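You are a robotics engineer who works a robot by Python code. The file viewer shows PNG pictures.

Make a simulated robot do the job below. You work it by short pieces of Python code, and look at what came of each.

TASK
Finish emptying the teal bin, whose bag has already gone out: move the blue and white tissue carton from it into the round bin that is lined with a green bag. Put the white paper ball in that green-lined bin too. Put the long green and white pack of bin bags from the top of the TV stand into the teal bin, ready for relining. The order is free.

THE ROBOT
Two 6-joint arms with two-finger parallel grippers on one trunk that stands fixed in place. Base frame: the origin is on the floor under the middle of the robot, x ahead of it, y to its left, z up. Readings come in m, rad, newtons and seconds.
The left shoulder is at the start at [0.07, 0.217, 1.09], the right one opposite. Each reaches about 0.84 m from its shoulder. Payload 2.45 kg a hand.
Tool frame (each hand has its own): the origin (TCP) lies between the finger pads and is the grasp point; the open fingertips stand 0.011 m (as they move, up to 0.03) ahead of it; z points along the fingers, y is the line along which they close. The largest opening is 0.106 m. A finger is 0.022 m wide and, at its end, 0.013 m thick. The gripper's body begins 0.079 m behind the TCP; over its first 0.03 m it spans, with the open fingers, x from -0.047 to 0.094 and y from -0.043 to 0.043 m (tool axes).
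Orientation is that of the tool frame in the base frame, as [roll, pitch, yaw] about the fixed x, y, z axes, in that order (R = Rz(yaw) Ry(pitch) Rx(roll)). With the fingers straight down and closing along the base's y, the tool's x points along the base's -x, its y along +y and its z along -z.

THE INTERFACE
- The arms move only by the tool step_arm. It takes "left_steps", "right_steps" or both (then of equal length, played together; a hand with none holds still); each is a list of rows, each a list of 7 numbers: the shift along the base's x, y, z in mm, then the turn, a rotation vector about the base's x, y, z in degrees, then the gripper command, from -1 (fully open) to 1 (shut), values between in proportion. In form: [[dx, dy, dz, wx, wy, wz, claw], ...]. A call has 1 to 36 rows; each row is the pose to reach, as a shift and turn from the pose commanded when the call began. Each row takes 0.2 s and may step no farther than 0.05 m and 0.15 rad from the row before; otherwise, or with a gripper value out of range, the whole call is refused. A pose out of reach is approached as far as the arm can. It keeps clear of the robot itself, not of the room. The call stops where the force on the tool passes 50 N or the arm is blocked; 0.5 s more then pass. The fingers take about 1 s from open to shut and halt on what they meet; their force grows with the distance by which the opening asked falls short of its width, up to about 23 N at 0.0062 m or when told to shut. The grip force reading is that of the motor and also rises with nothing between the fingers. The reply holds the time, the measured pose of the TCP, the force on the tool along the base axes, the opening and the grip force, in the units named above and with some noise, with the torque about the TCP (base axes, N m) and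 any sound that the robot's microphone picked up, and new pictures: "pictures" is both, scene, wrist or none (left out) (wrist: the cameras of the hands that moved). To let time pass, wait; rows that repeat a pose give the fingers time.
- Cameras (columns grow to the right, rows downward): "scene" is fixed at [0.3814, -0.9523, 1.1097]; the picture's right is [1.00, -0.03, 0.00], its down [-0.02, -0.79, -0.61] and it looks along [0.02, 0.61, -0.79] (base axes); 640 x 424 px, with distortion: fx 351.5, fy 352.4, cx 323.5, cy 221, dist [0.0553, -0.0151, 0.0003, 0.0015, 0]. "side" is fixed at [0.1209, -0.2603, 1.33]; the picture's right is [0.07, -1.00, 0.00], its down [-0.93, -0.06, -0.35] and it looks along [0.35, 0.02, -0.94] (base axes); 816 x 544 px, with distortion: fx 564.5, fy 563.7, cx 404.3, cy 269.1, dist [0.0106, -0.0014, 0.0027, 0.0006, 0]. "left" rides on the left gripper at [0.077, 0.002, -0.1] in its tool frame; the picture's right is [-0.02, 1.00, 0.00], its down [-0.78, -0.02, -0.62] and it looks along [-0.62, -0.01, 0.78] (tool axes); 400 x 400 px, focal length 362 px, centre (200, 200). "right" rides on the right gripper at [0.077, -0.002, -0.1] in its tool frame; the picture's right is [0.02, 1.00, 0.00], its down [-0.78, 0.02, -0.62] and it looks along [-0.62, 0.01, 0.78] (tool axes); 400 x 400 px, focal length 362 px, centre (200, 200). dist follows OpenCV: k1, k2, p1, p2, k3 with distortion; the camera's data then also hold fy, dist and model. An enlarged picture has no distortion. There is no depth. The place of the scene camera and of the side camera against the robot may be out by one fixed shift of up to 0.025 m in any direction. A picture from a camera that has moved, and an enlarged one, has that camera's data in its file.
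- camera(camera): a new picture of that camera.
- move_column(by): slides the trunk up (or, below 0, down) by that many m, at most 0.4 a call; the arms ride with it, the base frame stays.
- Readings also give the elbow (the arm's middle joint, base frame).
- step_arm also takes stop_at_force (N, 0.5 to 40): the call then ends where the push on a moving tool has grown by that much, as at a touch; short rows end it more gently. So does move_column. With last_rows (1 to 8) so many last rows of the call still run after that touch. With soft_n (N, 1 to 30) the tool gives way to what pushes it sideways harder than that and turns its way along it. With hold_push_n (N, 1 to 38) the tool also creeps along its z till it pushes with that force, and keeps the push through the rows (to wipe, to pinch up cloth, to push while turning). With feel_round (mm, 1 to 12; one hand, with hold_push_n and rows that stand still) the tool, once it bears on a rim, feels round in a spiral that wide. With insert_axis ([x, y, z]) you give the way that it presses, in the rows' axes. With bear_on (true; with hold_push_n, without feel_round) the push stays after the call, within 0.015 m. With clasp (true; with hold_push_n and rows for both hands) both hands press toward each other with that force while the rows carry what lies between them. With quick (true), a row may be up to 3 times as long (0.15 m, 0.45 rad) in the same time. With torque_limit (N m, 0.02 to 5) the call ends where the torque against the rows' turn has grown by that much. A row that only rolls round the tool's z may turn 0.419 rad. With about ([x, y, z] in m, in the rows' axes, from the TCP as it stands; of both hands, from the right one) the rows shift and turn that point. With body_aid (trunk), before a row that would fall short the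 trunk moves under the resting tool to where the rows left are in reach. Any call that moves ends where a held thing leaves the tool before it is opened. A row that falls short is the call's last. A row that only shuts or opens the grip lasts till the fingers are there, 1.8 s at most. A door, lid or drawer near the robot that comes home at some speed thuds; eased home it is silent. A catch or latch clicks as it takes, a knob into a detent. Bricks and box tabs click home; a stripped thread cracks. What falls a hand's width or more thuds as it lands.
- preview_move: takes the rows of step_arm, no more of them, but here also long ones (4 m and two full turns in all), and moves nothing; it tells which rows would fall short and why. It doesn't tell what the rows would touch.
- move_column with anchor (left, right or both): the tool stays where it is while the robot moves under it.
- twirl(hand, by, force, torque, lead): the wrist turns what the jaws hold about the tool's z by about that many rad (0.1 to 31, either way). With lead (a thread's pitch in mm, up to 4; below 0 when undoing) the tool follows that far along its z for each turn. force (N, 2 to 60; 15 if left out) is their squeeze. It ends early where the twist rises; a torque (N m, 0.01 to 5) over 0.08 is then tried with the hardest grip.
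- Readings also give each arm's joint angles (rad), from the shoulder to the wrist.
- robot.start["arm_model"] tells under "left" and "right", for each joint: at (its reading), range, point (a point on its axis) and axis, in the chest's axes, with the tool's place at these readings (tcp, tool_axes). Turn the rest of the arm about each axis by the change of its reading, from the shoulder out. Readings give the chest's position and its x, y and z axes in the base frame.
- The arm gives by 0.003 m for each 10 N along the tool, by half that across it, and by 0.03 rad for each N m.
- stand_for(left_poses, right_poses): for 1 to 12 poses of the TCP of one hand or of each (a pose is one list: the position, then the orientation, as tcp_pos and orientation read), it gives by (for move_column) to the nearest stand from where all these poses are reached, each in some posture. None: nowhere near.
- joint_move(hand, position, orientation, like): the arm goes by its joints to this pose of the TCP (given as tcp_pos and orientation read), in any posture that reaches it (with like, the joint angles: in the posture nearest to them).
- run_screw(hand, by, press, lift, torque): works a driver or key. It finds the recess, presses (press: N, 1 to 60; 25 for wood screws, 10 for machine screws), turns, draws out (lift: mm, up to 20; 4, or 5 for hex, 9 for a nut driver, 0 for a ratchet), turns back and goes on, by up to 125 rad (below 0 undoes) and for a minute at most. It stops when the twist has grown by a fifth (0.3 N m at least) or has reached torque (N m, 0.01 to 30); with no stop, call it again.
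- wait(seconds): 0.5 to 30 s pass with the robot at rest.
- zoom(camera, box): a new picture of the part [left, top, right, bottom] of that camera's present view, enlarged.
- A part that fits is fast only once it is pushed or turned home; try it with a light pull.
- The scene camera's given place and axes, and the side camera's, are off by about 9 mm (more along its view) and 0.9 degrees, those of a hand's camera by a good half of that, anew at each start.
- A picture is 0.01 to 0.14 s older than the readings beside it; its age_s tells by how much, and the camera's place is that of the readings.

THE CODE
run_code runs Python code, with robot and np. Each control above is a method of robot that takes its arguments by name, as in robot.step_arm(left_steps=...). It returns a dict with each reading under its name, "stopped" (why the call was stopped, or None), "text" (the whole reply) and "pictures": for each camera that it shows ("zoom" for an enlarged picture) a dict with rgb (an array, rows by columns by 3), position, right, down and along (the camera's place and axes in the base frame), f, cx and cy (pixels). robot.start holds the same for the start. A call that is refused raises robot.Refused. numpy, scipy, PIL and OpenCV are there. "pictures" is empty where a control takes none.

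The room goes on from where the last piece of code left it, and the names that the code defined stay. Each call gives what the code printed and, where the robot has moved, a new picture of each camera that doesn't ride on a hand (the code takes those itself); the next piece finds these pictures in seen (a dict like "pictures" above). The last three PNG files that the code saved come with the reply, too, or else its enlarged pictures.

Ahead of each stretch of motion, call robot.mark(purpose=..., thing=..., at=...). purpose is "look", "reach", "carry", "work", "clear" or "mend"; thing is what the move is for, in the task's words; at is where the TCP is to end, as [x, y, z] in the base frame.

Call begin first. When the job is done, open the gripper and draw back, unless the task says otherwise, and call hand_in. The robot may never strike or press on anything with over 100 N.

Request:
begin()

```text
The code runs in /workdir/runs/start0.
clock: 0.0
left_tcp_pos: [0.4231, 0.2165, 0.6205]
left_orientation: [3.14, -0.002, 3.141]
left_contact_force: [-0.3, 0.0, 0.1]
left_moment: [0.0, -0.01, -0.02]
left_finger_gap: 0.1057
left_grip_force: 0.0
left_joint angles: [0.005, 0.002, 0.0, 1.799, 0.003, -1.805, 0.0]
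left_elbow: [0.102, 0.2182, 0.7946]
right_tcp_pos: [0.2234, -0.6782, 0.5616]
right_orientation: [3.141, -0.002, -3.141]
right_contact_force: [-0.5, -0.2, -0.4]
right_moment: [0.0, 0.03, -0.03]
right_finger_gap: 0.1062
right_grip_force: 0.2
right_joint angles: [-0.483, 1.157, 0.0, 0.974, 1.529, -0.946, -0.688]
right_elbow: [0.0385, -0.4901, 0.972]
trunk travel left (down, up): [-0.562, 0.378]
chest position: [0.0019, -0.002, 1.0894]
chest axes: [[1.0, -0.0002, -0.0015], [0.0002, 1.0, 0.0017], [0.0015, -0.0017, 1.0]]
at 0 s; pictures: scene, side
```

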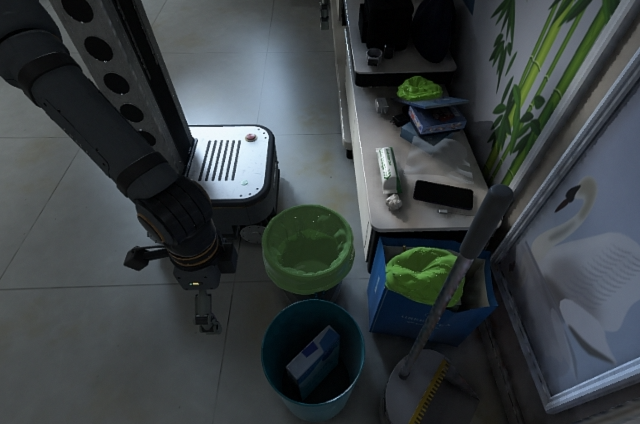

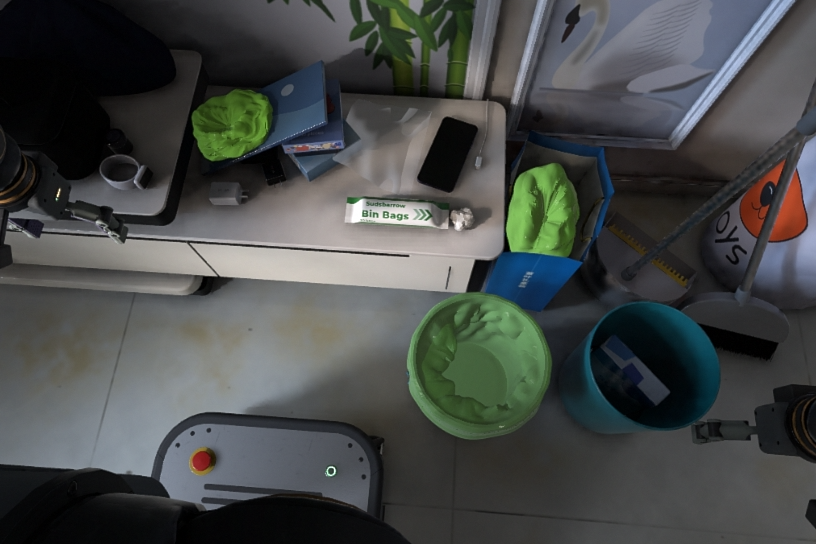

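```python
import json
from PIL import Image
print(robot.start.keys())
print(json.dumps(robot.start["arm_model"], default=lambda x: np.asarray(x).tolist()))
for k,v in robot.start["pictures"].items():
    print(k, {a:b for a,b in v.items() if a!='rgb'})
Z={}
def zoom(name,cam,box):
    r=robot.zoom(camera=cam,box=box)
    p=r['pictures']['zoom']
    Z[name]=p
    Image.fromarray(p['rgb']).save(name+'.png')
    print(name,p['rgb'].shape,{a:b for a,b in p.items() if a!='rgb'})
    return p
zoom('side_teal','side',[550,280,740,450]);
zoom('scene_teal','scene',[245,285,385,424]);
zoom('side_pack','side',[330,150,510,270]);
```

```text
dict_keys(['stopped', 'text', 'clock', 'left_tcp_pos', 'left_orientation', 'left_contact_force', 'left_moment', 'left_finger_gap', 'left_grip_force', 'left_joint angles', 'left_elbow', 'right_tcp_pos', 'right_orientation', 'right_contact_force', 'right_moment', 'right_finger_gap', 'right_grip_force', 'right_joint angles', 'right_elbow', 'trunk travel left (down, up)', 'chest position', 'chest axes', 'pictures', 'arm_model'])
{"left": {"at": [0.00506, 0.00209, 0.0, 1.79943, 0.00262, -1.8038, 0.00052], "range": [[-1.15192, 2.96706], [-0.40143, 2.56563], [0.0, 0.0], [0.03491, 2.51327], [-2.86234, 2.86234], [-2.00713, 0.95993], [-3.00197, 3.00197]], "point": [[0.0683, 0.1495, 0.0003], [0.0683, 0.2185, 0.0002], [0.0689, 0.2185, -0.0891], [0.0999, 0.2186, -0.2972], [0.2071, 0.2186, -0.3019], [0.4203, 0.2186, -0.2509], [0.4204, 0.2185, -0.3059]], "axis": [[0.0, -1.0, 0.0017], [1.0, 0.0, 0.0065], [0.0, 0.0, 0.0], [0.0, -1.0, -0.0004], [-0.9725, 0.0001, -0.233], [-0.0006, -1.0, 0.0022], [-0.0021, 0.0022, 1.0]], "slides": [false, false, false, false, false, false, false], "tcp": [0.4207, 0.2181, -0.4679], "tool_axes": [[-1.0, 0.0, -0.0021], [0.0, 1.0, -0.0022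], [0.0021, -0.0022, -1.0]]}, "right": {"at": [-0.48311, 1.15628, 0.0, 0.97354, 1.52856, -0.94527, -0.68714], "range": [[-1.15192, 2.96706], [-0.40143, 2.56563], [0.0, 0.0], [0.03491, 2.51327], [-2.86234, 2.86234], [-2.00713, 0.95993], [-3.00197, 3.00197]], "point": [[0.0683, -0.1459, 0.0008], [0.0683, -0.2149, 0.0009], [0.0517, -0.2966, -0.0308], [0.039, -0.4875, -0.1186], [0.0845, -0.5631, -0.1797], [0.2222, -0.6762, -0.3075], [0.2223, -0.6763, -0.3625]], "axis": [[0.0, -1.0, 0.0017], [-0.8862, 0.0008, 0.4632], [0.0, 0.0, 0.0], [0.424, -0.4013, 0.8119], [0.6279, -0.5158, -0.5829], [-0.6342, -0.7732, 0.0011], [0.0019, -0.0029, -1.0]], "slides": [false, false, false, false, false, false, false], "tcp": [0.2226, -0.6768, -0.5245], "tool_axes": [[-1.0, -0.0002, -0.0019], [-0.0002, 1.0, -0.0029], [0.0019, -0.0029, -1.0]]}}
scene {'position': array([ 0.3814, -0.9523,  1.1097]), 'right': array([ 0.9995, -0.0303,  0.    ]), 'down': array([-0.0241, -0.7943, -0.6071]), 'along': array([ 0.0184,  0.6068, -0.7946]), 'f': 351.5, 'cx': 323.5, 'cy': 221.0, 'fy': 352.4, 'dist': array([ 0.0553, -0.0151,  0.0003,  0.0015,  0.    ]), 'model': 'radial', 'age_s': 0.113}
right {'position': array([ 0.1489, -0.6802,  0.6634]), 'right': array([-0.0212,  0.9998,  0.0014]), 'down': array([0.7842, 0.0157, 0.6202]), 'along': array([ 0.6201,  0.0143, -0.7844]), 'f': 361.9, 'cx': 200.0, 'cy': 200.0, 'age_s': 0.04}
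left {'position': array([0.343 , 0.2174, 0.7197]), 'right': array([0.0233, 0.9998, 0.0025]), 'down': array([ 0.7839, -0.0197,  0.6206]), 'along': array([ 0.6204, -0.0125, -0.7842]), 'f': 361.9, 'cx': 200.0, 'cy': 200.0, 'age_s': 0.046}
side {'position': array([ 0.1209, -0.2603,  1.33  ]), 'right': array([ 0.0685, -0.9977,  0.    ]), 'down': array([-0.9344, -0.0641, -0.3503]), 'along': array([ 0.3495,  0.024 , -0.9366]), 'f': 564.5, 'cx': 404.3, 'cy': 269.1, 'fy': 563.7, 'dist': array([ 0.0106, -0.0014,  0.0027,  0.0006,  0.    ]), 'model': 'radial', 'age_s': 0.093}
side_teal (542, 816, 3) {'position': array([ 0.1209, -0.2603,  1.33  ]), 'right': array([ 0.0685, -0.9977,  0.    ]), 'down': array([-0.9344, -0.0641, -0.3503]), 'along': array([ 0.3495,  0.024 , -0.9366]), 'f': 1800.1, 'cx': -356.2, 'cy': -33.0, 'age_s': 0.093}
scene_teal (422, 640, 3) {'position': array([ 0.3814, -0.9523,  1.1097]), 'right': array([ 0.9995, -0.0303,  0.    ]), 'down': array([-0.0241, -0.7943, -0.6071]), 'along': array([ 0.0184,  0.6068, -0.7946]), 'f': 1094.6, 'cx': 346.4, 'cy': -198.0, 'age_s': 0.113}
side_pack (542, 816, 3) {'position': array([ 0.1209, -0.2603,  1.33  ]), 'right': array([ 0.0685, -0.9977,  0.    ]), 'down': array([-0.9344, -0.0641, -0.3503]), 'along': array([ 0.3495,  0.024 , -0.9366]), 'f': 2541.6, 'cx': 337.5, 'cy': 537.8, 'age_s': 0.093}
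at 0 s; pictures: side_teal.png, scene_teal.png, side_pack.png
```

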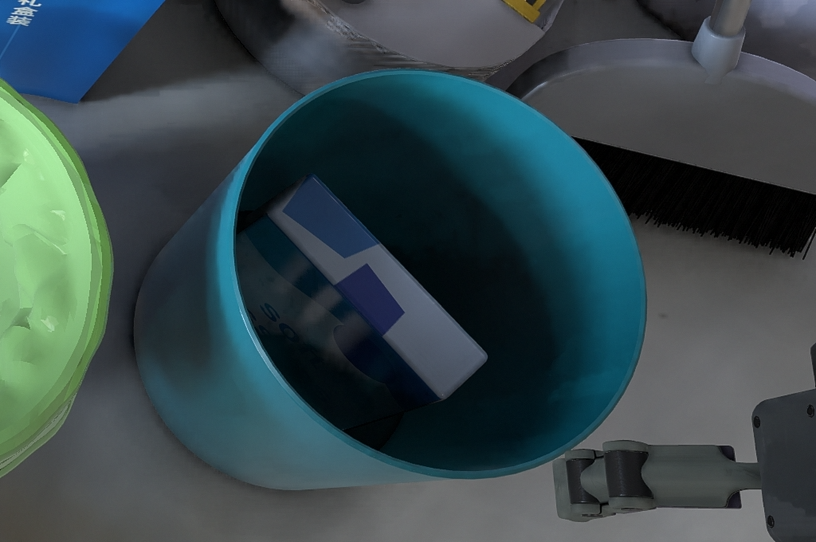

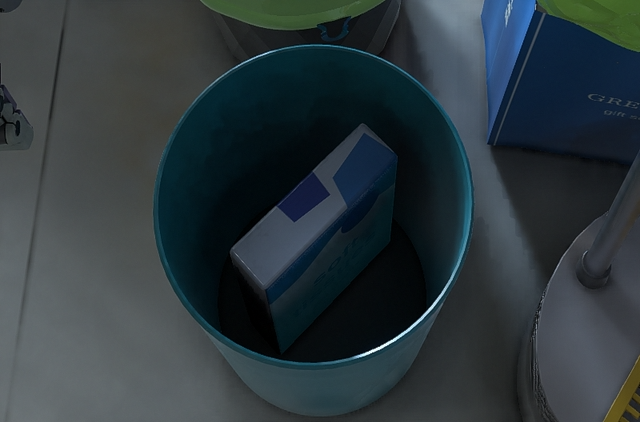

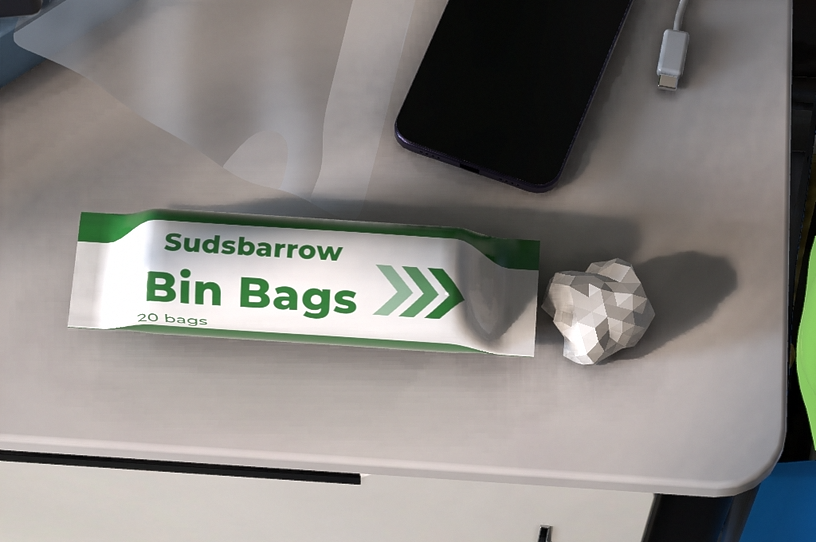

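```python
zoom('scene_pack','scene',[350,135,440,225]);
Image.fromarray(robot.start['pictures']['right']['rgb']).resize((800,800),Image.LANCZOS).save('r0.png')
Image.fromarray(robot.start['pictures']['left']['rgb']).resize((800,800),Image.LANCZOS).save('l0.png')
```

```text
scene_pack (422, 640, 3) {'position': array([ 0.3814, -0.9523,  1.1097]), 'right': array([ 0.9995, -0.0303,  0.    ]), 'down': array([-0.0241, -0.7943, -0.6071]), 'along': array([ 0.0184,  0.6068, -0.7946]), 'f': 1660.6, 'cx': -15.5, 'cy': 403.6, 'age_s': 0.113}
at 0 s; pictures: scene_pack.png, r0.png, l0.png
```

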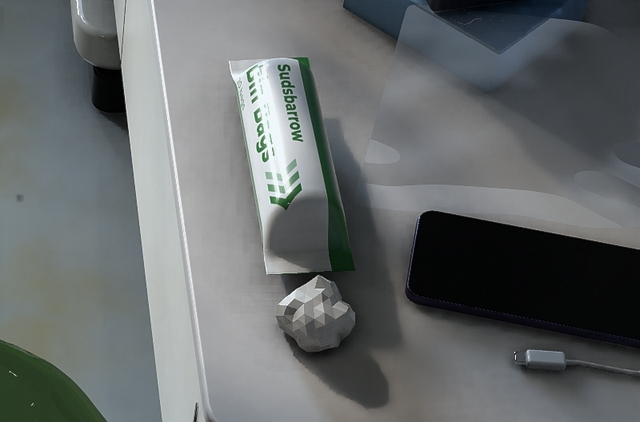

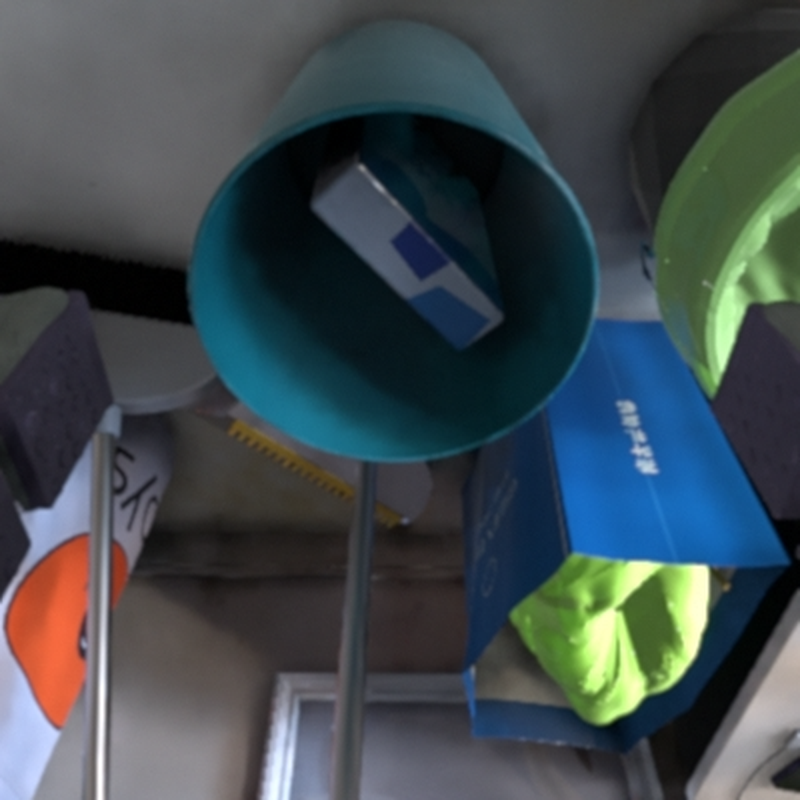

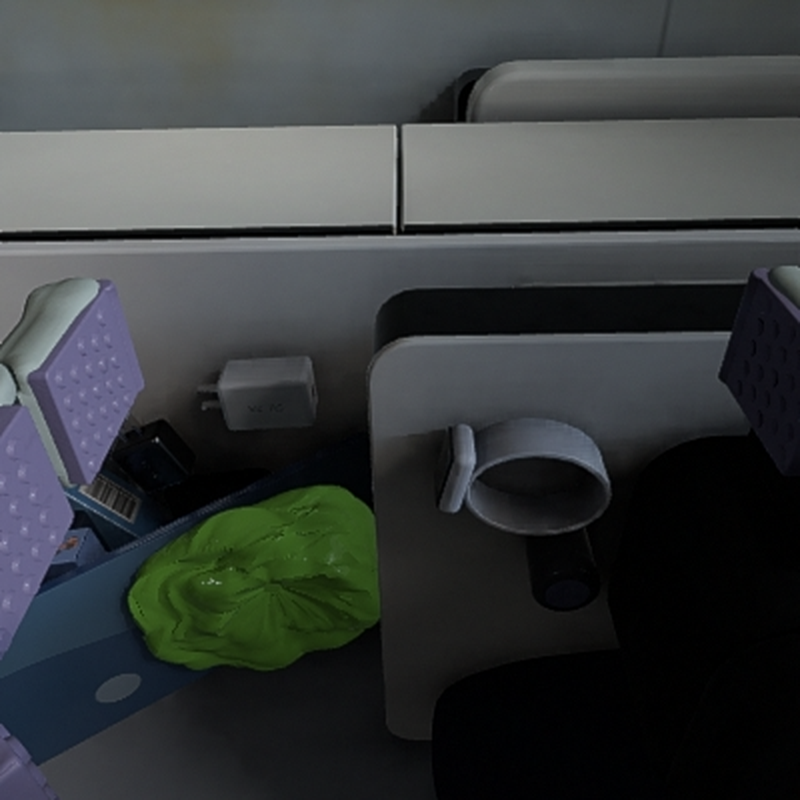

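```python
import cv2
from scipy.spatial.transform import Rotation as Rot
from scipy.optimize import least_squares
np.set_printoptions(precision=4,suppress=True,linewidth=160)
def ray(p,uv):
    fx=p['f'];fy=p.get('fy',fx)
    if 'dist' in p and p['dist'] is not None:
        K=np.array([[fx,0,p['cx']],[0,fy,p['cy']],[0,0,1]])
        x,y=cv2.undistortPoints(np.array([[uv]],float),K,np.array(p['dist'],float))[0,0]
    else:
        x=(uv[0]-p['cx'])/fx;y=(uv[1]-p['cy'])/fy
    d=np.array(p['right'])*x+np.array(p['down'])*y+np.array(p['along'])
    return np.array(p['position']),d/np.linalg.norm(d)
def proj(p,X):
    X=np.atleast_2d(X)-np.array(p['position'])
    c=np.stack([X@np.array(p['right']),X@np.array(p['down']),X@np.array(p['along'])],1)
    fx=p['f'];fy=p.get('fy',fx)
    K=np.array([[fx,0,p['cx']],[0,fy,p['cy']],[0,0,1]])
    d=np.array(p['dist'],float) if p.get('dist') is not None else np.zeros(5)
    return cv2.projectPoints(c,np.zeros(3),np.zeros(3),K,d)[0][:,0]
def tri(*obs):
    A=np.zeros((3,3));b=np.zeros(3);R=[ray(p,uv) for p,uv in obs]
    for o,d in R:
        M=np.eye(3)-np.outer(d,d);A+=M;b+=M@o
    X=np.linalg.solve(A,b)
    return X,np.array([np.linalg.norm(np.cross(X-o,d)) for o,d in R])
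def onz(p,uv,z):
    o,d=ray(p,uv);return o+d*(z-o[2])/d[2]
R0=robot.start['pictures']['right'];L0=robot.start['pictures']['left'];SC=robot.start['pictures']['scene'];SD=robot.start['pictures']['side']
h=lambda u,v:((u+.5)/2-.5,(v+.5)/2-.5)
cor={'+x':[(313,175),(397,155),h(461,350)],'+y':[(268,210),(362,123),h(504,318)],'-x':[(443,400),(230,252),h(358,155)],'-y':[(489,356),(266,291),h(311,205)]}
for k,(a,b,c) in cor.items():
    print(k,tri((Z['side_teal'],a),(Z['scene_teal'],b),(R0,c)),tri((Z['side_teal'],a),(Z['scene_teal'],b)))
print('pack')
for a,b in [((80,212),(309,57)),((68,327),(229,61)),((534,356),(266,274)),((540,240),(355,270))]:
    print(tri((Z['side_pack'],a),(Z['scene_pack'],b)))
print('ball',tri((Z['side_pack'],(600,311)),(Z['scene_pack'],(315,314))))
print('usb',tri((Z['side_pack'],(668,88)),(Z['scene_pack'],(514,357))))
```

```text
+x (array([ 0.4231, -0.6445,  0.2565]), array([0.0102, 0.0099, 0.0119])) (array([ 0.4238, -0.651 ,  0.248 ]), array([0.0074, 0.0074]))
+y (array([ 0.3979, -0.6171,  0.2556]), array([0.0083, 0.009 , 0.011 ])) (array([ 0.3986, -0.6229,  0.2466]), array([0.0057, 0.0057]))
-x (array([ 0.2942, -0.7129,  0.2484]), array([0.0116, 0.0083, 0.0123])) (array([ 0.2931, -0.7198,  0.2441]), array([0.0076, 0.0076]))
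-y (array([ 0.3225, -0.7416,  0.2508]), array([0.0123, 0.0082, 0.013 ])) (array([ 0.3208, -0.7488,  0.2456]), array([0.0077, 0.0077]))
pack
(array([ 0.6169, -0.1176,  0.3805]), array([0.0033, 0.0033]))
(array([ 0.5644, -0.1179,  0.3788]), array([0.0033, 0.0033]))
(array([ 0.5621, -0.31  ,  0.3844]), array([0.0035, 0.0035]))
(array([ 0.614 , -0.3103,  0.3865]), array([0.0034, 0.0034]))
ball (array([ 0.5874, -0.3368,  0.3787]), array([0.0038, 0.0038]))
usb (array([ 0.7   , -0.3637,  0.3688]), array([0.003, 0.003]))
at 0 s; pictures: none, as the robot has not moved
```

```python
def zoomg(name,cam,box,g=0.6):
    r=robot.zoom(camera=cam,box=box)
    p=r['pictures']['zoom'];Z[name]=p
    im=(255*(p['rgb']/255.)**g).astype(np.uint8)
    Image.fromarray(im).save(name+'.png')
    print(name,p['rgb'].shape,p['f'],p['cx'],p['cy'])
    return p
zoomg('side_rg','side',[680,375,816,465]);
zoomg('scene_rg','scene',[110,225,275,345]);
zoomg('side_lg','side',[0,150,165,260]);
```

```text
side_rg (542, 816, 3) 3400.1 -1647.4 -629.4
scene_rg (422, 640, 3) 1249.0 779.3 -13.9
side_lg (542, 816, 3) 2771.8 1984.7 587.7
at 0 s; pictures: side_rg.png, scene_rg.png, side_lg.png
```

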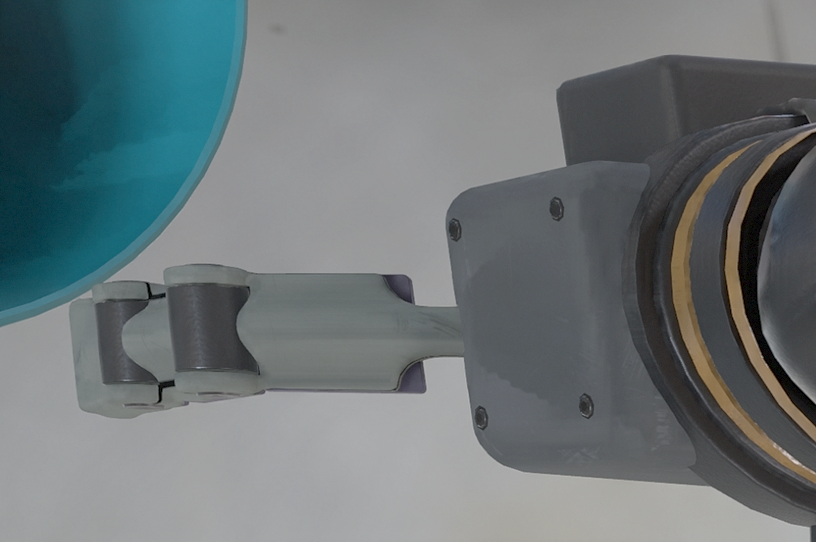

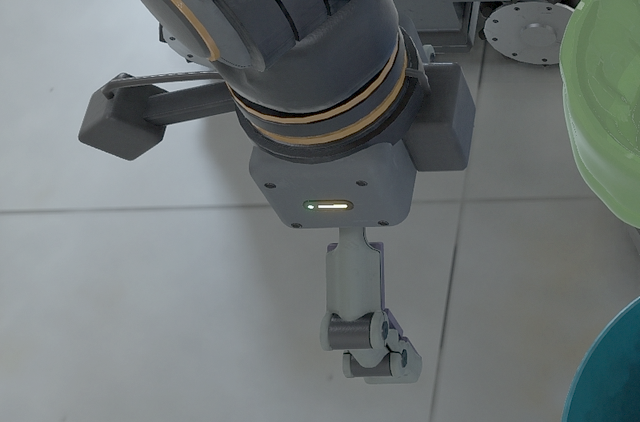

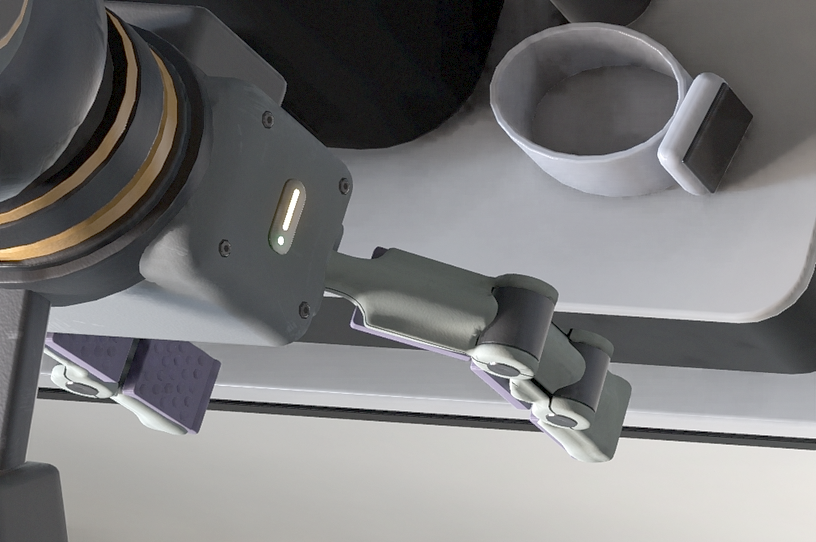

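```python
zoomg('side_bag','side',[440,110,760,330]);
zoomg('scene_bag','scene',[330,215,530,355]);
zoomg('r_bag','right',[170,150,400,380]);
```

```text
side_bag (542, 816, 3) 1387.4 -71.1 392.0
scene_bag (422, 640, 3) 1071.8 1.3 18.1
r_bag (400, 400, 3) 629.4 52.2 87.0
at 0 s; pictures: side_bag.png, scene_bag.png, r_bag.png
```

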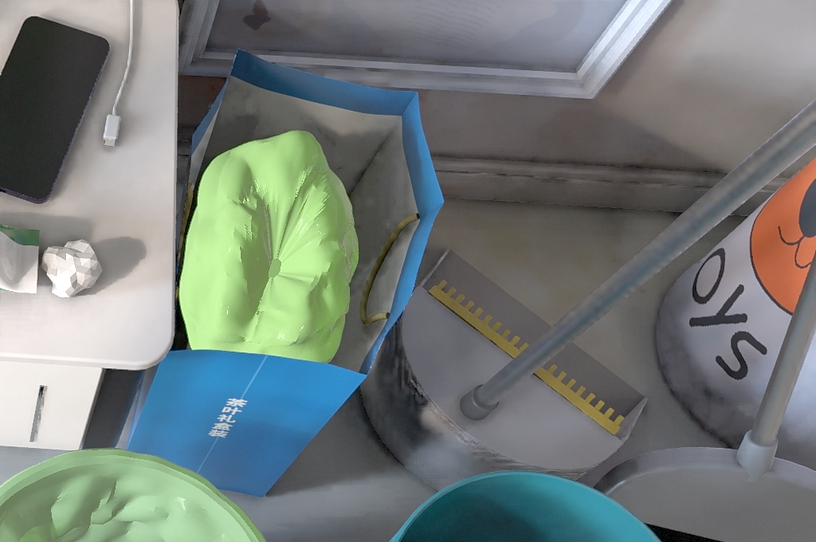

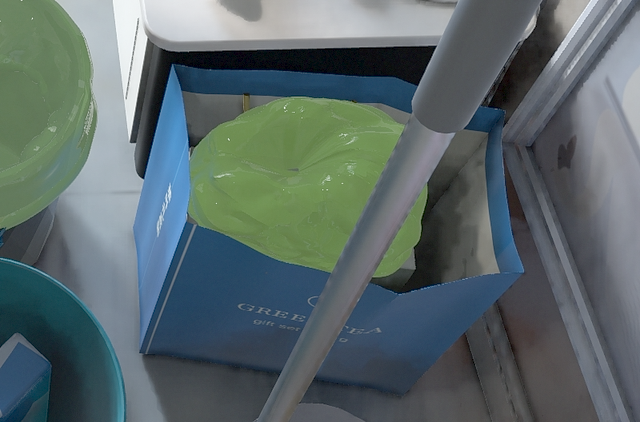

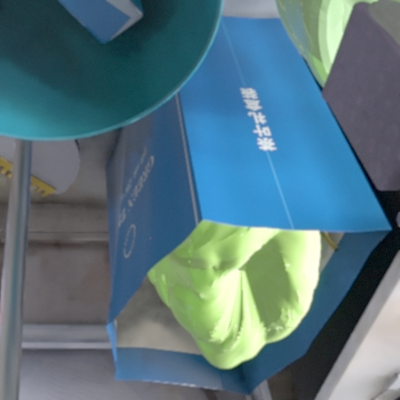

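```python
zoomg('side_chg','side',[90,140,330,300]);
zoomg('scene_chg','scene',[325,35,475,135],0.5);
zoomg('side_green','side',[365,285,595,445],1.0);
```

```text
side_chg (542, 816, 3) 1905.9 1063.2 437.5
scene_chg (422, 640, 3) 1508.8 -3.5 785.9
side_green (542, 816, 3) 1913.5 152.0 -53.4
at 0 s; pictures: side_chg.png, scene_chg.png, side_green.png
```

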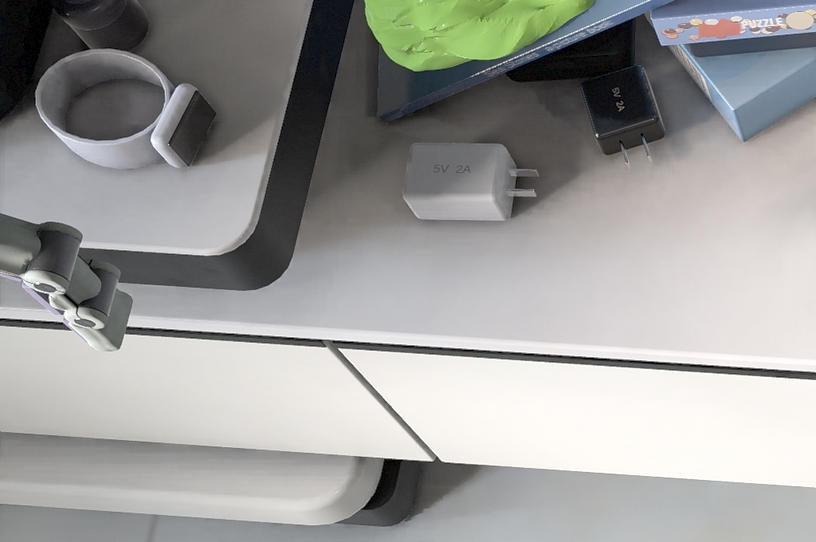

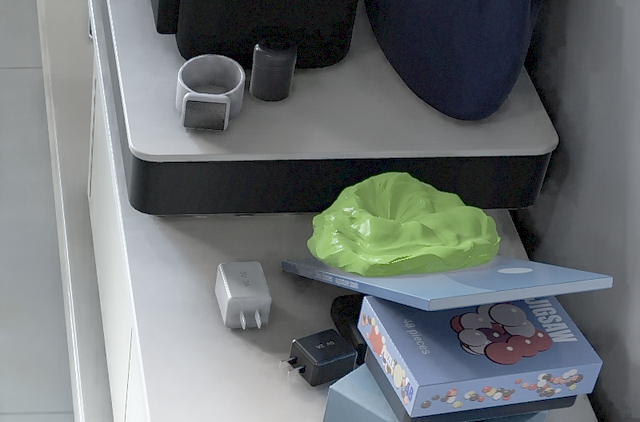

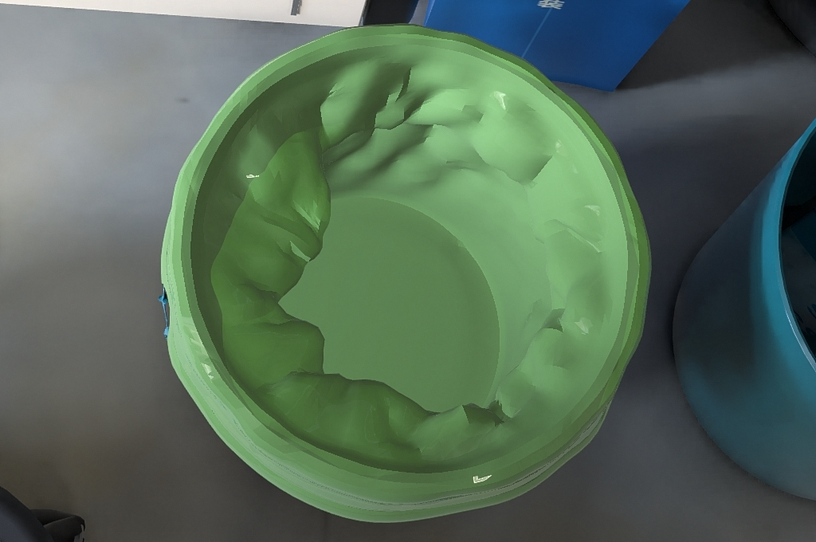

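```python
zoomg('scene_green','scene',[225,190,395,305],0.8);
zoomg('side_ball','side',[400,180,510,255],1.0);
zoomg('scene_ball','scene',[355,165,435,220],0.9);
```

```text
scene_green (422, 640, 3) 1297.6 369.6 113.9
side_ball (542, 816, 3) 4067.0 42.6 643.4
scene_ball (422, 640, 3) 2712.6 -229.0 430.0
at 0 s; pictures: scene_green.png, side_ball.png, scene_ball.png
```

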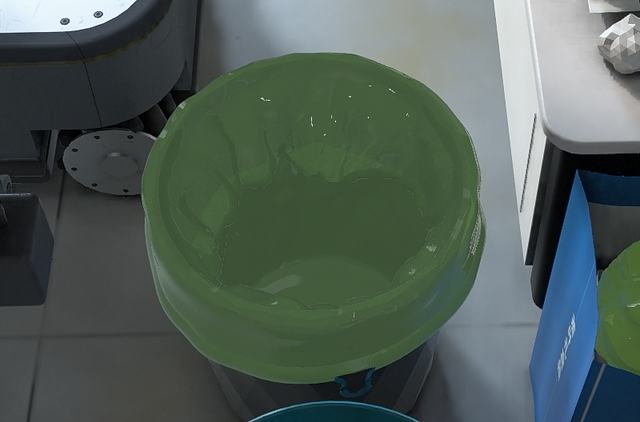

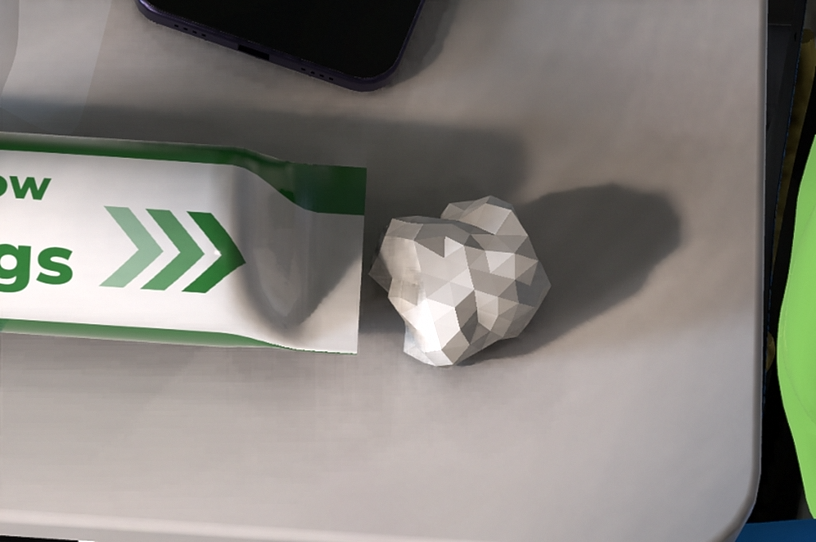

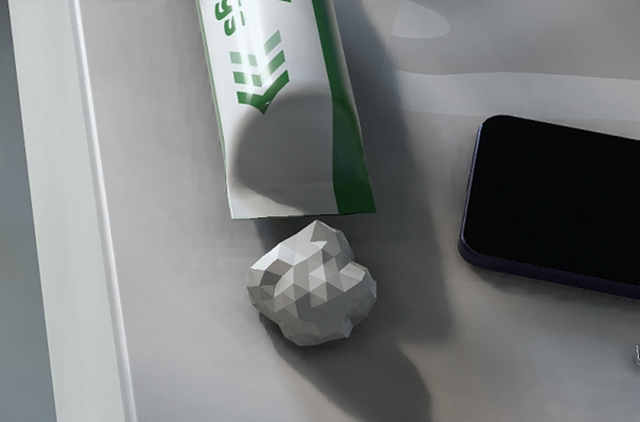

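```python
S0=robot.start
def toolT(r,hand):
    return np.array(r[hand+'_tcp_pos']),Rot.from_euler('xyz',r[hand+'_orientation']).as_matrix()
for k in Z: Z[k]['cam']='side' if k.startswith('side') else 'scene' if k.startswith('scene') else 'right'
Z['R0']=dict(R0,cam='right');Z['L0']=dict(L0,cam='left');Z['SC']=dict(SC,cam='scene');Z['SD']=dict(SD,cam='side')
CAMS=['side','scene','right','left']
def corr(p,x):
    i=CAMS.index(p['cam']);t=x[3+6*i:6+6*i];w=x[6+6*i:9+6*i]
    Rc=np.stack([p['right'],p['down'],p['along']],1)
    q=dict(p);q['position']=np.array(p['position'])+Rc@t+(x[:3] if i<2 else 0)
    Rn=Rc@Rot.from_rotvec(w).as_matrix()
    q['right'],q['down'],q['along']=Rn.T
    return q
PTS={}
for k,(a,b,c) in cor.items(): PTS['c'+k]=[('side_teal',a),('scene_teal',b),('R0',c)]
for i,(a,b) in enumerate([((80,212),(309,57)),((68,327),(229,61)),((534,356),(266,274)),((540,240),(355,270))]): PTS['p%d'%i]=[('side_pack',a),('scene_pack',b)]
PTS['usb']=[('side_pack',(668,88)),('scene_pack',(514,357))]
PTS['arrow']=[('side_ball',(246,260)),('scene_ball',(264,114))]
PTS['b1']=[('side_bag',(366,375)),('scene_bag',(188,222)),('r_bag',(202,220))]
PTS['b2']=[('scene_bag',(172,65)),('r_bag',(391,230))]
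PTS['b3']=[('side_bag',(418,92)),('scene_bag',(524,271)),('r_bag',(115,379))]
PTS['b4']=[('side_bag',(443,203)),('scene_bag',(399,293)),('r_bag',(107,325))]
PTS['b5']=[('side_bag',(238,49)),('scene_bag',(504,110)),('r_bag',(250,395))]
PTS['bfloor']=[('side_bag',(264,496)),('scene_bag',(139,353))]
PTS['seamtop']=[('side_chg',(332,346)),('L0',h(399,233))]
PTS['seambot']=[('side_chg',(437,461)),('L0',h(398,125))]
PTS['5v']=[('side_chg',(452,169)),('scene_chg',(245,278)),('L0',h(266,408))]
PTS['dot']=[('SD',(287.5,89.5)),('scene_chg',(516,270)),('L0',h(118,688))]
PTS['bookc']=[('SD',(322.5,61)),('scene_chg',(612,277))]
PTS['watch']=[('side_chg',(192,128)),('scene_chg',(205,115))]
# gripper-fixed landmarks: (picture, hand, readings, uv, function of g)
def sc(sx,sy,k): return lambda g: np.array([sx*g[3*k],sy*g[3*k+1],g[3*k+2]])
GO=[('side_rg','right',S0,(454,229),sc(-1,1,0)),('side_rg','right',S0,(481,418),sc(1,1,0)),('side_rg','right',S0,(556,208),sc(-1,1,1)),('side_rg','right',S0,(586,405),sc(1,1,1)),
('scene_rg','right',S0,(383,223),sc(-1,-1,0)),('scene_rg','right',S0,(296,225),sc(1,-1,0)),('scene_rg','right',S0,(361,183),sc(-1,-1,1)),('scene_rg','right',S0,(270,185),sc(1,-1,1)),
('side_lg','left',S0,(345,186),sc(-1,-1,0)),('side_lg','left',S0,(305,310),sc(1,-1,0)),('side_lg','left',S0,(268,119),sc(-1,-1,1)),('side_lg','left',S0,(225,248),sc(1,-1,1)),
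('side_lg','left',S0,(221,362),lambda g:np.array([-0.011,0.053,0.011])),('side_lg','left',S0,(197,434),lambda g:np.array([0.011,0.053,0.011]))]
FLOOR=['bfloor']
def bundle(verbose=True):
    names=list(PTS)
    X0=np.array([tri(*[(Z[n],uv) for n,uv in PTS[k]])[0] for k in names])
    g0=np.array([0.018,0.035,-0.085,0.018,0.035,-0.12])
    sig=np.array([.012]*3+([.004,.004,.007]+[.009]*3)*2+([.0025,.0025,.004]+[.005]*3)*2)
    def res(v):
        x=v[:27];g=v[27:33];X=v[33:].reshape(-1,3)
        r=[x/sig,(g-g0)/.03]
        C={}
        def cam(n):
            if n not in C: C[n]=corr(Z[n],x)
            return C[n]
        for k,P in zip(names,X):
            for n,uv in PTS[k]:
                s=0.0012 if Z[n]['cam'] in('side','scene') else 0.003
                r.append((proj(cam(n),P)[0]-uv)/Z[n]['f']/s)
            if k in FLOOR: r.append([P[2]/.002])
        for n,hd,rd,uv,f in GO:
            t,R=toolT(rd,hd)
            r.append((proj(cam(n),t+R@f(g))[0]-uv)/Z[n]['f']/.0015)
        return np.concatenate(r)
    s=least_squares(res,np.concatenate([np.zeros(27),g0,X0.ravel()]),loss='soft_l1',f_scale=2)
    x=s.x[:27];X=dict(zip(names,s.x[33:].reshape(-1,3)))
    cov=np.linalg.inv(s.jac.T@s.jac);sd=np.sqrt(np.diag(cov))
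    if verbose:
        print('cost',s.cost,len(s.fun),'max',np.abs(s.fun).max());print(x[:3]);print(x[3:].reshape(4,6));print('g',s.x[27:33])
        for i,k in enumerate(names): print(k,X[k],sd[33+3*i:36+3*i])
    return x,X
CX,XP=bundle()
```

```text
cost 15.837267553426685 170 max 3.2377999963882607
[ 0.0119  0.0043 -0.0113]
[[-0.0013 -0.0017  0.0068  0.0038 -0.0083 -0.0023]
 [-0.001   0.0007 -0.0022  0.0072 -0.0038  0.0002]
 [-0.0016 -0.0017  0.013   0.0052 -0.0072 -0.0003]
 [-0.0003  0.0017  0.0026 -0.0042  0.0001 -0.0009]]
g [ 0.0171  0.0386 -0.0911  0.017   0.0385 -0.1233]
c+x [ 0.4384 -0.6366  0.2316] [0.002  0.0019 0.0028]
c+y [ 0.4125 -0.6087  0.2307] [0.002  0.0018 0.0028]
c-x [ 0.3067 -0.7062  0.2262] [0.0019 0.0019 0.003 ]
c-y [ 0.3352 -0.7354  0.2286] [0.0019 0.0019 0.003 ]
p0 [ 0.6277 -0.1043  0.3734] [0.0025 0.0016 0.0036]
p1 [ 0.5751 -0.1051  0.3723] [0.0024 0.0016 0.0035]
p2 [ 0.5744 -0.2956  0.3739] [0.0021 0.0013 0.0029]
p3 [ 0.6266 -0.2955  0.3754] [0.0022 0.0014 0.003 ]
usb [ 0.7138 -0.3481  0.3556] [0.0024 0.0015 0.0031]
arrow [ 0.5874 -0.2658  0.3964] [0.0021 0.0013 0.0029]
b1 [ 0.5511 -0.5549  0.3164] [0.0019 0.0016 0.0026]
b2 [ 0.5572 -0.4019  0.3197] [0.0023 0.0026 0.0036]
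b3 [ 0.8062 -0.606   0.319 ] [0.0025 0.0019 0.0031]
b4 [ 0.7042 -0.6211  0.3185] [0.0023 0.0018 0.0029]
b5 [ 0.8383 -0.4572  0.3181] [0.0027 0.0018 0.0032]
bfloor [ 0.5446 -0.5446  0.0005] [0.0031 0.0027 0.0019]
seamtop [0.549  0.2122 0.2921] [0.0036 0.0027 0.0072]
seambot [0.5464 0.2116 0.0969] [0.0045 0.0035 0.0114]
5v [0.6238 0.1292 0.3771] [0.0027 0.0018 0.0039]
dot [0.7988 0.0164 0.4566] [0.003  0.0016 0.0034]
bookc [ 0.8396 -0.0481  0.4914] [0.0031 0.0017 0.0035]
watch [0.5938 0.2308 0.4625] [0.0029 0.003  0.0046]
at 0 s; pictures: none, as the robot has not moved
```

```python
def C(n): return corr(Z[n],CX)
def fitcircle(obs,x0):
    def res(v):
        r=[]
        for n,pts in obs:
            for uv in pts:
                P=onz(C(n),uv,v[2]);r.append(np.hypot(P[0]-v[0],P[1]-v[1])-v[3])
        return r
    s=least_squares(res,x0);return s.x,np.abs(s.fun).max()
teal_obs=[('side_teal',[(400,69),(647,295),(470,479),(233,250),(300,100),(573,138),(590,437),(290,401)]),
('scene_teal',[(320,44),(153,210),(474,200),(320,369),(200,92),(430,90),(200,324),(435,303)]),
('R0',[h(400,103),h(189,280),h(600,275),h(390,462)])]
print('teal rim outer',fitcircle(teal_obs,[.37,-.67,.3,.12]))
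green_obs=[('side_green',[(400,27),(180,260),(640,260),(410,487),(243,93),(580,110),(240,410)]),
('scene_green',[(320,54),(143,190),(479,175),(320,325),(200,90),(430,92),(200,293)])]
print('green rim outer',fitcircle(green_obs,[.37,-.4,.3,.12]))
for z in (0,.01,.03,.05):
    print(z,[onz(C('side_green'),uv,z)[:2] for uv in [(340,194),(430,215),(480,270),(499,340),(494,395)]],[onz(C('scene_green'),uv,z)[:2] for uv in [(255,283),(320,257),(385,277)]])
print('green floor',fitcircle([('side_green',[(340,194),(430,215),(480,270),(499,340),(494,395)]),('scene_green',[(255,283),(320,257),(385,277)])],[.37,-.4,.02,.08]))
print('teal floor',fitcircle([('scene_teal',[(219,290),(426,290),(400,225),(225,255),(418,320)]),('side_teal',[(385,440),(403,415),(250,220)])],[.37,-.67,.01,.08]))
for z in (.15,.2,.24):
    print('folds',z,np.array([onz(C('side_green'),uv,z)[:2] for uv in [(330,200),(320,255),(280,302),(322,335),(325,372),(380,381),(430,411),(497,402),(550,315),(545,240),(530,182),(430,125),(325,150)]]).tolist().__repr__()[:0],np.array([onz(C('side_green'),uv,z)[:2] for uv in [(330,200),(320,255),(280,302),(322,335),(325,372),(380,381),(430,411),(497,402),(550,315),(545,240),(530,182),(430,125),(325,150)]]).T)
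print('ball',tri((C('side_ball'),(460,281)),(C('scene_ball'),(312,286))))
print('handle base',tri((C('side_bag'),(482,398)),(C('scene_teal'),(596,262))))
# dustpan handle line from two planes
def plane(p,a,b):
    o,d1=ray(p,a);_,d2=ray(p,b);n=np.cross(d1,d2);n/=np.linalg.norm(n);return n,n@o
n1,c1=plane(C('side_bag'),(482,398),(810,122));n2,c2=plane(C('SC'),(405,372),(501,195))
for z in (.1,.2,.3,.5,.7,.8): print(z,np.linalg.solve([n1,n2,[0,0,1]],[c1,c2,z]))
o,d=ray(C('SC'),(501,195));print('top',o+d*(c1-n1@o)/(n1@d))
n1,c1=plane(C('side_bag'),(762,440),(812,290));n2,c2=plane(C('R0'),h(103,440),h(98,790))
for z in (.1,.2,.3,.5,.7,.8): print('broom',z,np.linalg.solve([n1,n2,[0,0,1]],[c1,c2,z]))
for uv in [(396,130),(545,192),(785,440),(745,495),(0,445)]: print(uv,onz(C('side_pack'),uv,.355))
```

```text
teal rim outer (array([ 0.3727, -0.6828,  0.2918,  0.1171]), np.float64(0.003051301382070784))
green rim outer (array([ 0.3611, -0.3722,  0.2746,  0.1275]), np.float64(0.0026849999956343185))
0 [array([ 0.4563, -0.3535]), array([ 0.4459, -0.4165]), array([ 0.4099, -0.4516]), array([ 0.3629, -0.4651]), array([ 0.3259, -0.4621])] [array([ 0.2953, -0.3023]), array([ 0.3588, -0.2746]), array([ 0.4222, -0.2993])]
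0.01 [array([ 0.4539, -0.3527]), array([ 0.4436, -0.4152]), array([ 0.4078, -0.4501]), array([ 0.3612, -0.4635]), array([ 0.3245, -0.4606])] [array([ 0.2962, -0.3082]), array([ 0.3591, -0.2808]), array([ 0.4219, -0.3053])]
0.03 [array([ 0.449 , -0.3512]), array([ 0.4389, -0.4128]), array([ 0.4037, -0.4471]), array([ 0.3578, -0.4603]), array([ 0.3216, -0.4574])] [array([ 0.298 , -0.3199]), array([ 0.3597, -0.2931]), array([ 0.4214, -0.3171])]
0.05 [array([ 0.4441, -0.3497]), array([ 0.4342, -0.4103]), array([ 0.3995, -0.4441]), array([ 0.3543, -0.4571]), array([ 0.3187, -0.4542])] [array([ 0.2997, -0.3317]), array([ 0.3603, -0.3053]), array([ 0.4208, -0.3289])]
green floor (array([ 0.3606, -0.3691, -0.0099,  0.0991]), np.float64(0.0015175037646239092))
teal floor (array([ 0.3714, -0.6818,  0.007 ,  0.0959]), np.float64(0.004171450198901916))
folds 0.15  [[ 0.4156  0.3809  0.3504  0.3324  0.3105  0.3076  0.2922  0.3003  0.3543  0.4001  0.4358  0.4679  0.4471]
 [-0.3361 -0.3314 -0.3084 -0.3347 -0.3374 -0.3704 -0.4006 -0.4402 -0.4717 -0.4686 -0.4593 -0.3967 -0.3317]]
folds 0.2  [[ 0.4036  0.3704  0.3412  0.3239  0.303   0.3002  0.2855  0.2933  0.345   0.3888  0.423   0.4537  0.4338]
 [-0.3326 -0.3281 -0.3061 -0.3312 -0.3338 -0.3654 -0.3943 -0.4322 -0.4623 -0.4594 -0.4505 -0.3906 -0.3284]]
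folds 0.24  [[ 0.394   0.362   0.3338  0.3172  0.297   0.2943  0.2801  0.2876  0.3375  0.3797  0.4127  0.4423  0.4231]
 [-0.3298 -0.3255 -0.3043 -0.3285 -0.331  -0.3614 -0.3893 -0.4259 -0.4548 -0.452  -0.4434 -0.3857 -0.3257]]
ball (array([ 0.6009, -0.3214,  0.3654]), array([0., 0.]))
handle base (array([ 0.601 , -0.7035,  0.158 ]), array([0.0001, 0.0001]))
0.1 [ 0.604  -0.7042  0.1   ]
0.2 [ 0.6006 -0.7051  0.2   ]
0.3 [ 0.5972 -0.706   0.3   ]
0.5 [ 0.5904 -0.7079  0.5   ]
0.7 [ 0.5837 -0.7097  0.7   ]
0.8 [ 0.5803 -0.7106  0.8   ]
top [ 0.5793 -0.7109  0.8276]
broom 0.1 [ 0.5356 -0.9507  0.1   ]
broom 0.2 [ 0.5951 -0.9336  0.2   ]
broom 0.3 [ 0.6546 -0.9165  0.3   ]
broom 0.5 [ 0.7736 -0.8823  0.5   ]
broom 0.7 [ 0.8925 -0.848   0.7   ]
broom 0.8 [ 0.952  -0.8309  0.8   ]
(396, 130) [ 0.6859 -0.2324  0.355 ]
(545, 192) [ 0.6604 -0.2975  0.355 ]
(785, 440) [ 0.5532 -0.4003  0.355 ]
(745, 495) [ 0.5278 -0.3844  0.355 ]
(0, 445) [ 0.5283 -0.0804  0.355 ]
at 0 s; pictures: none, as the robot has not moved
```

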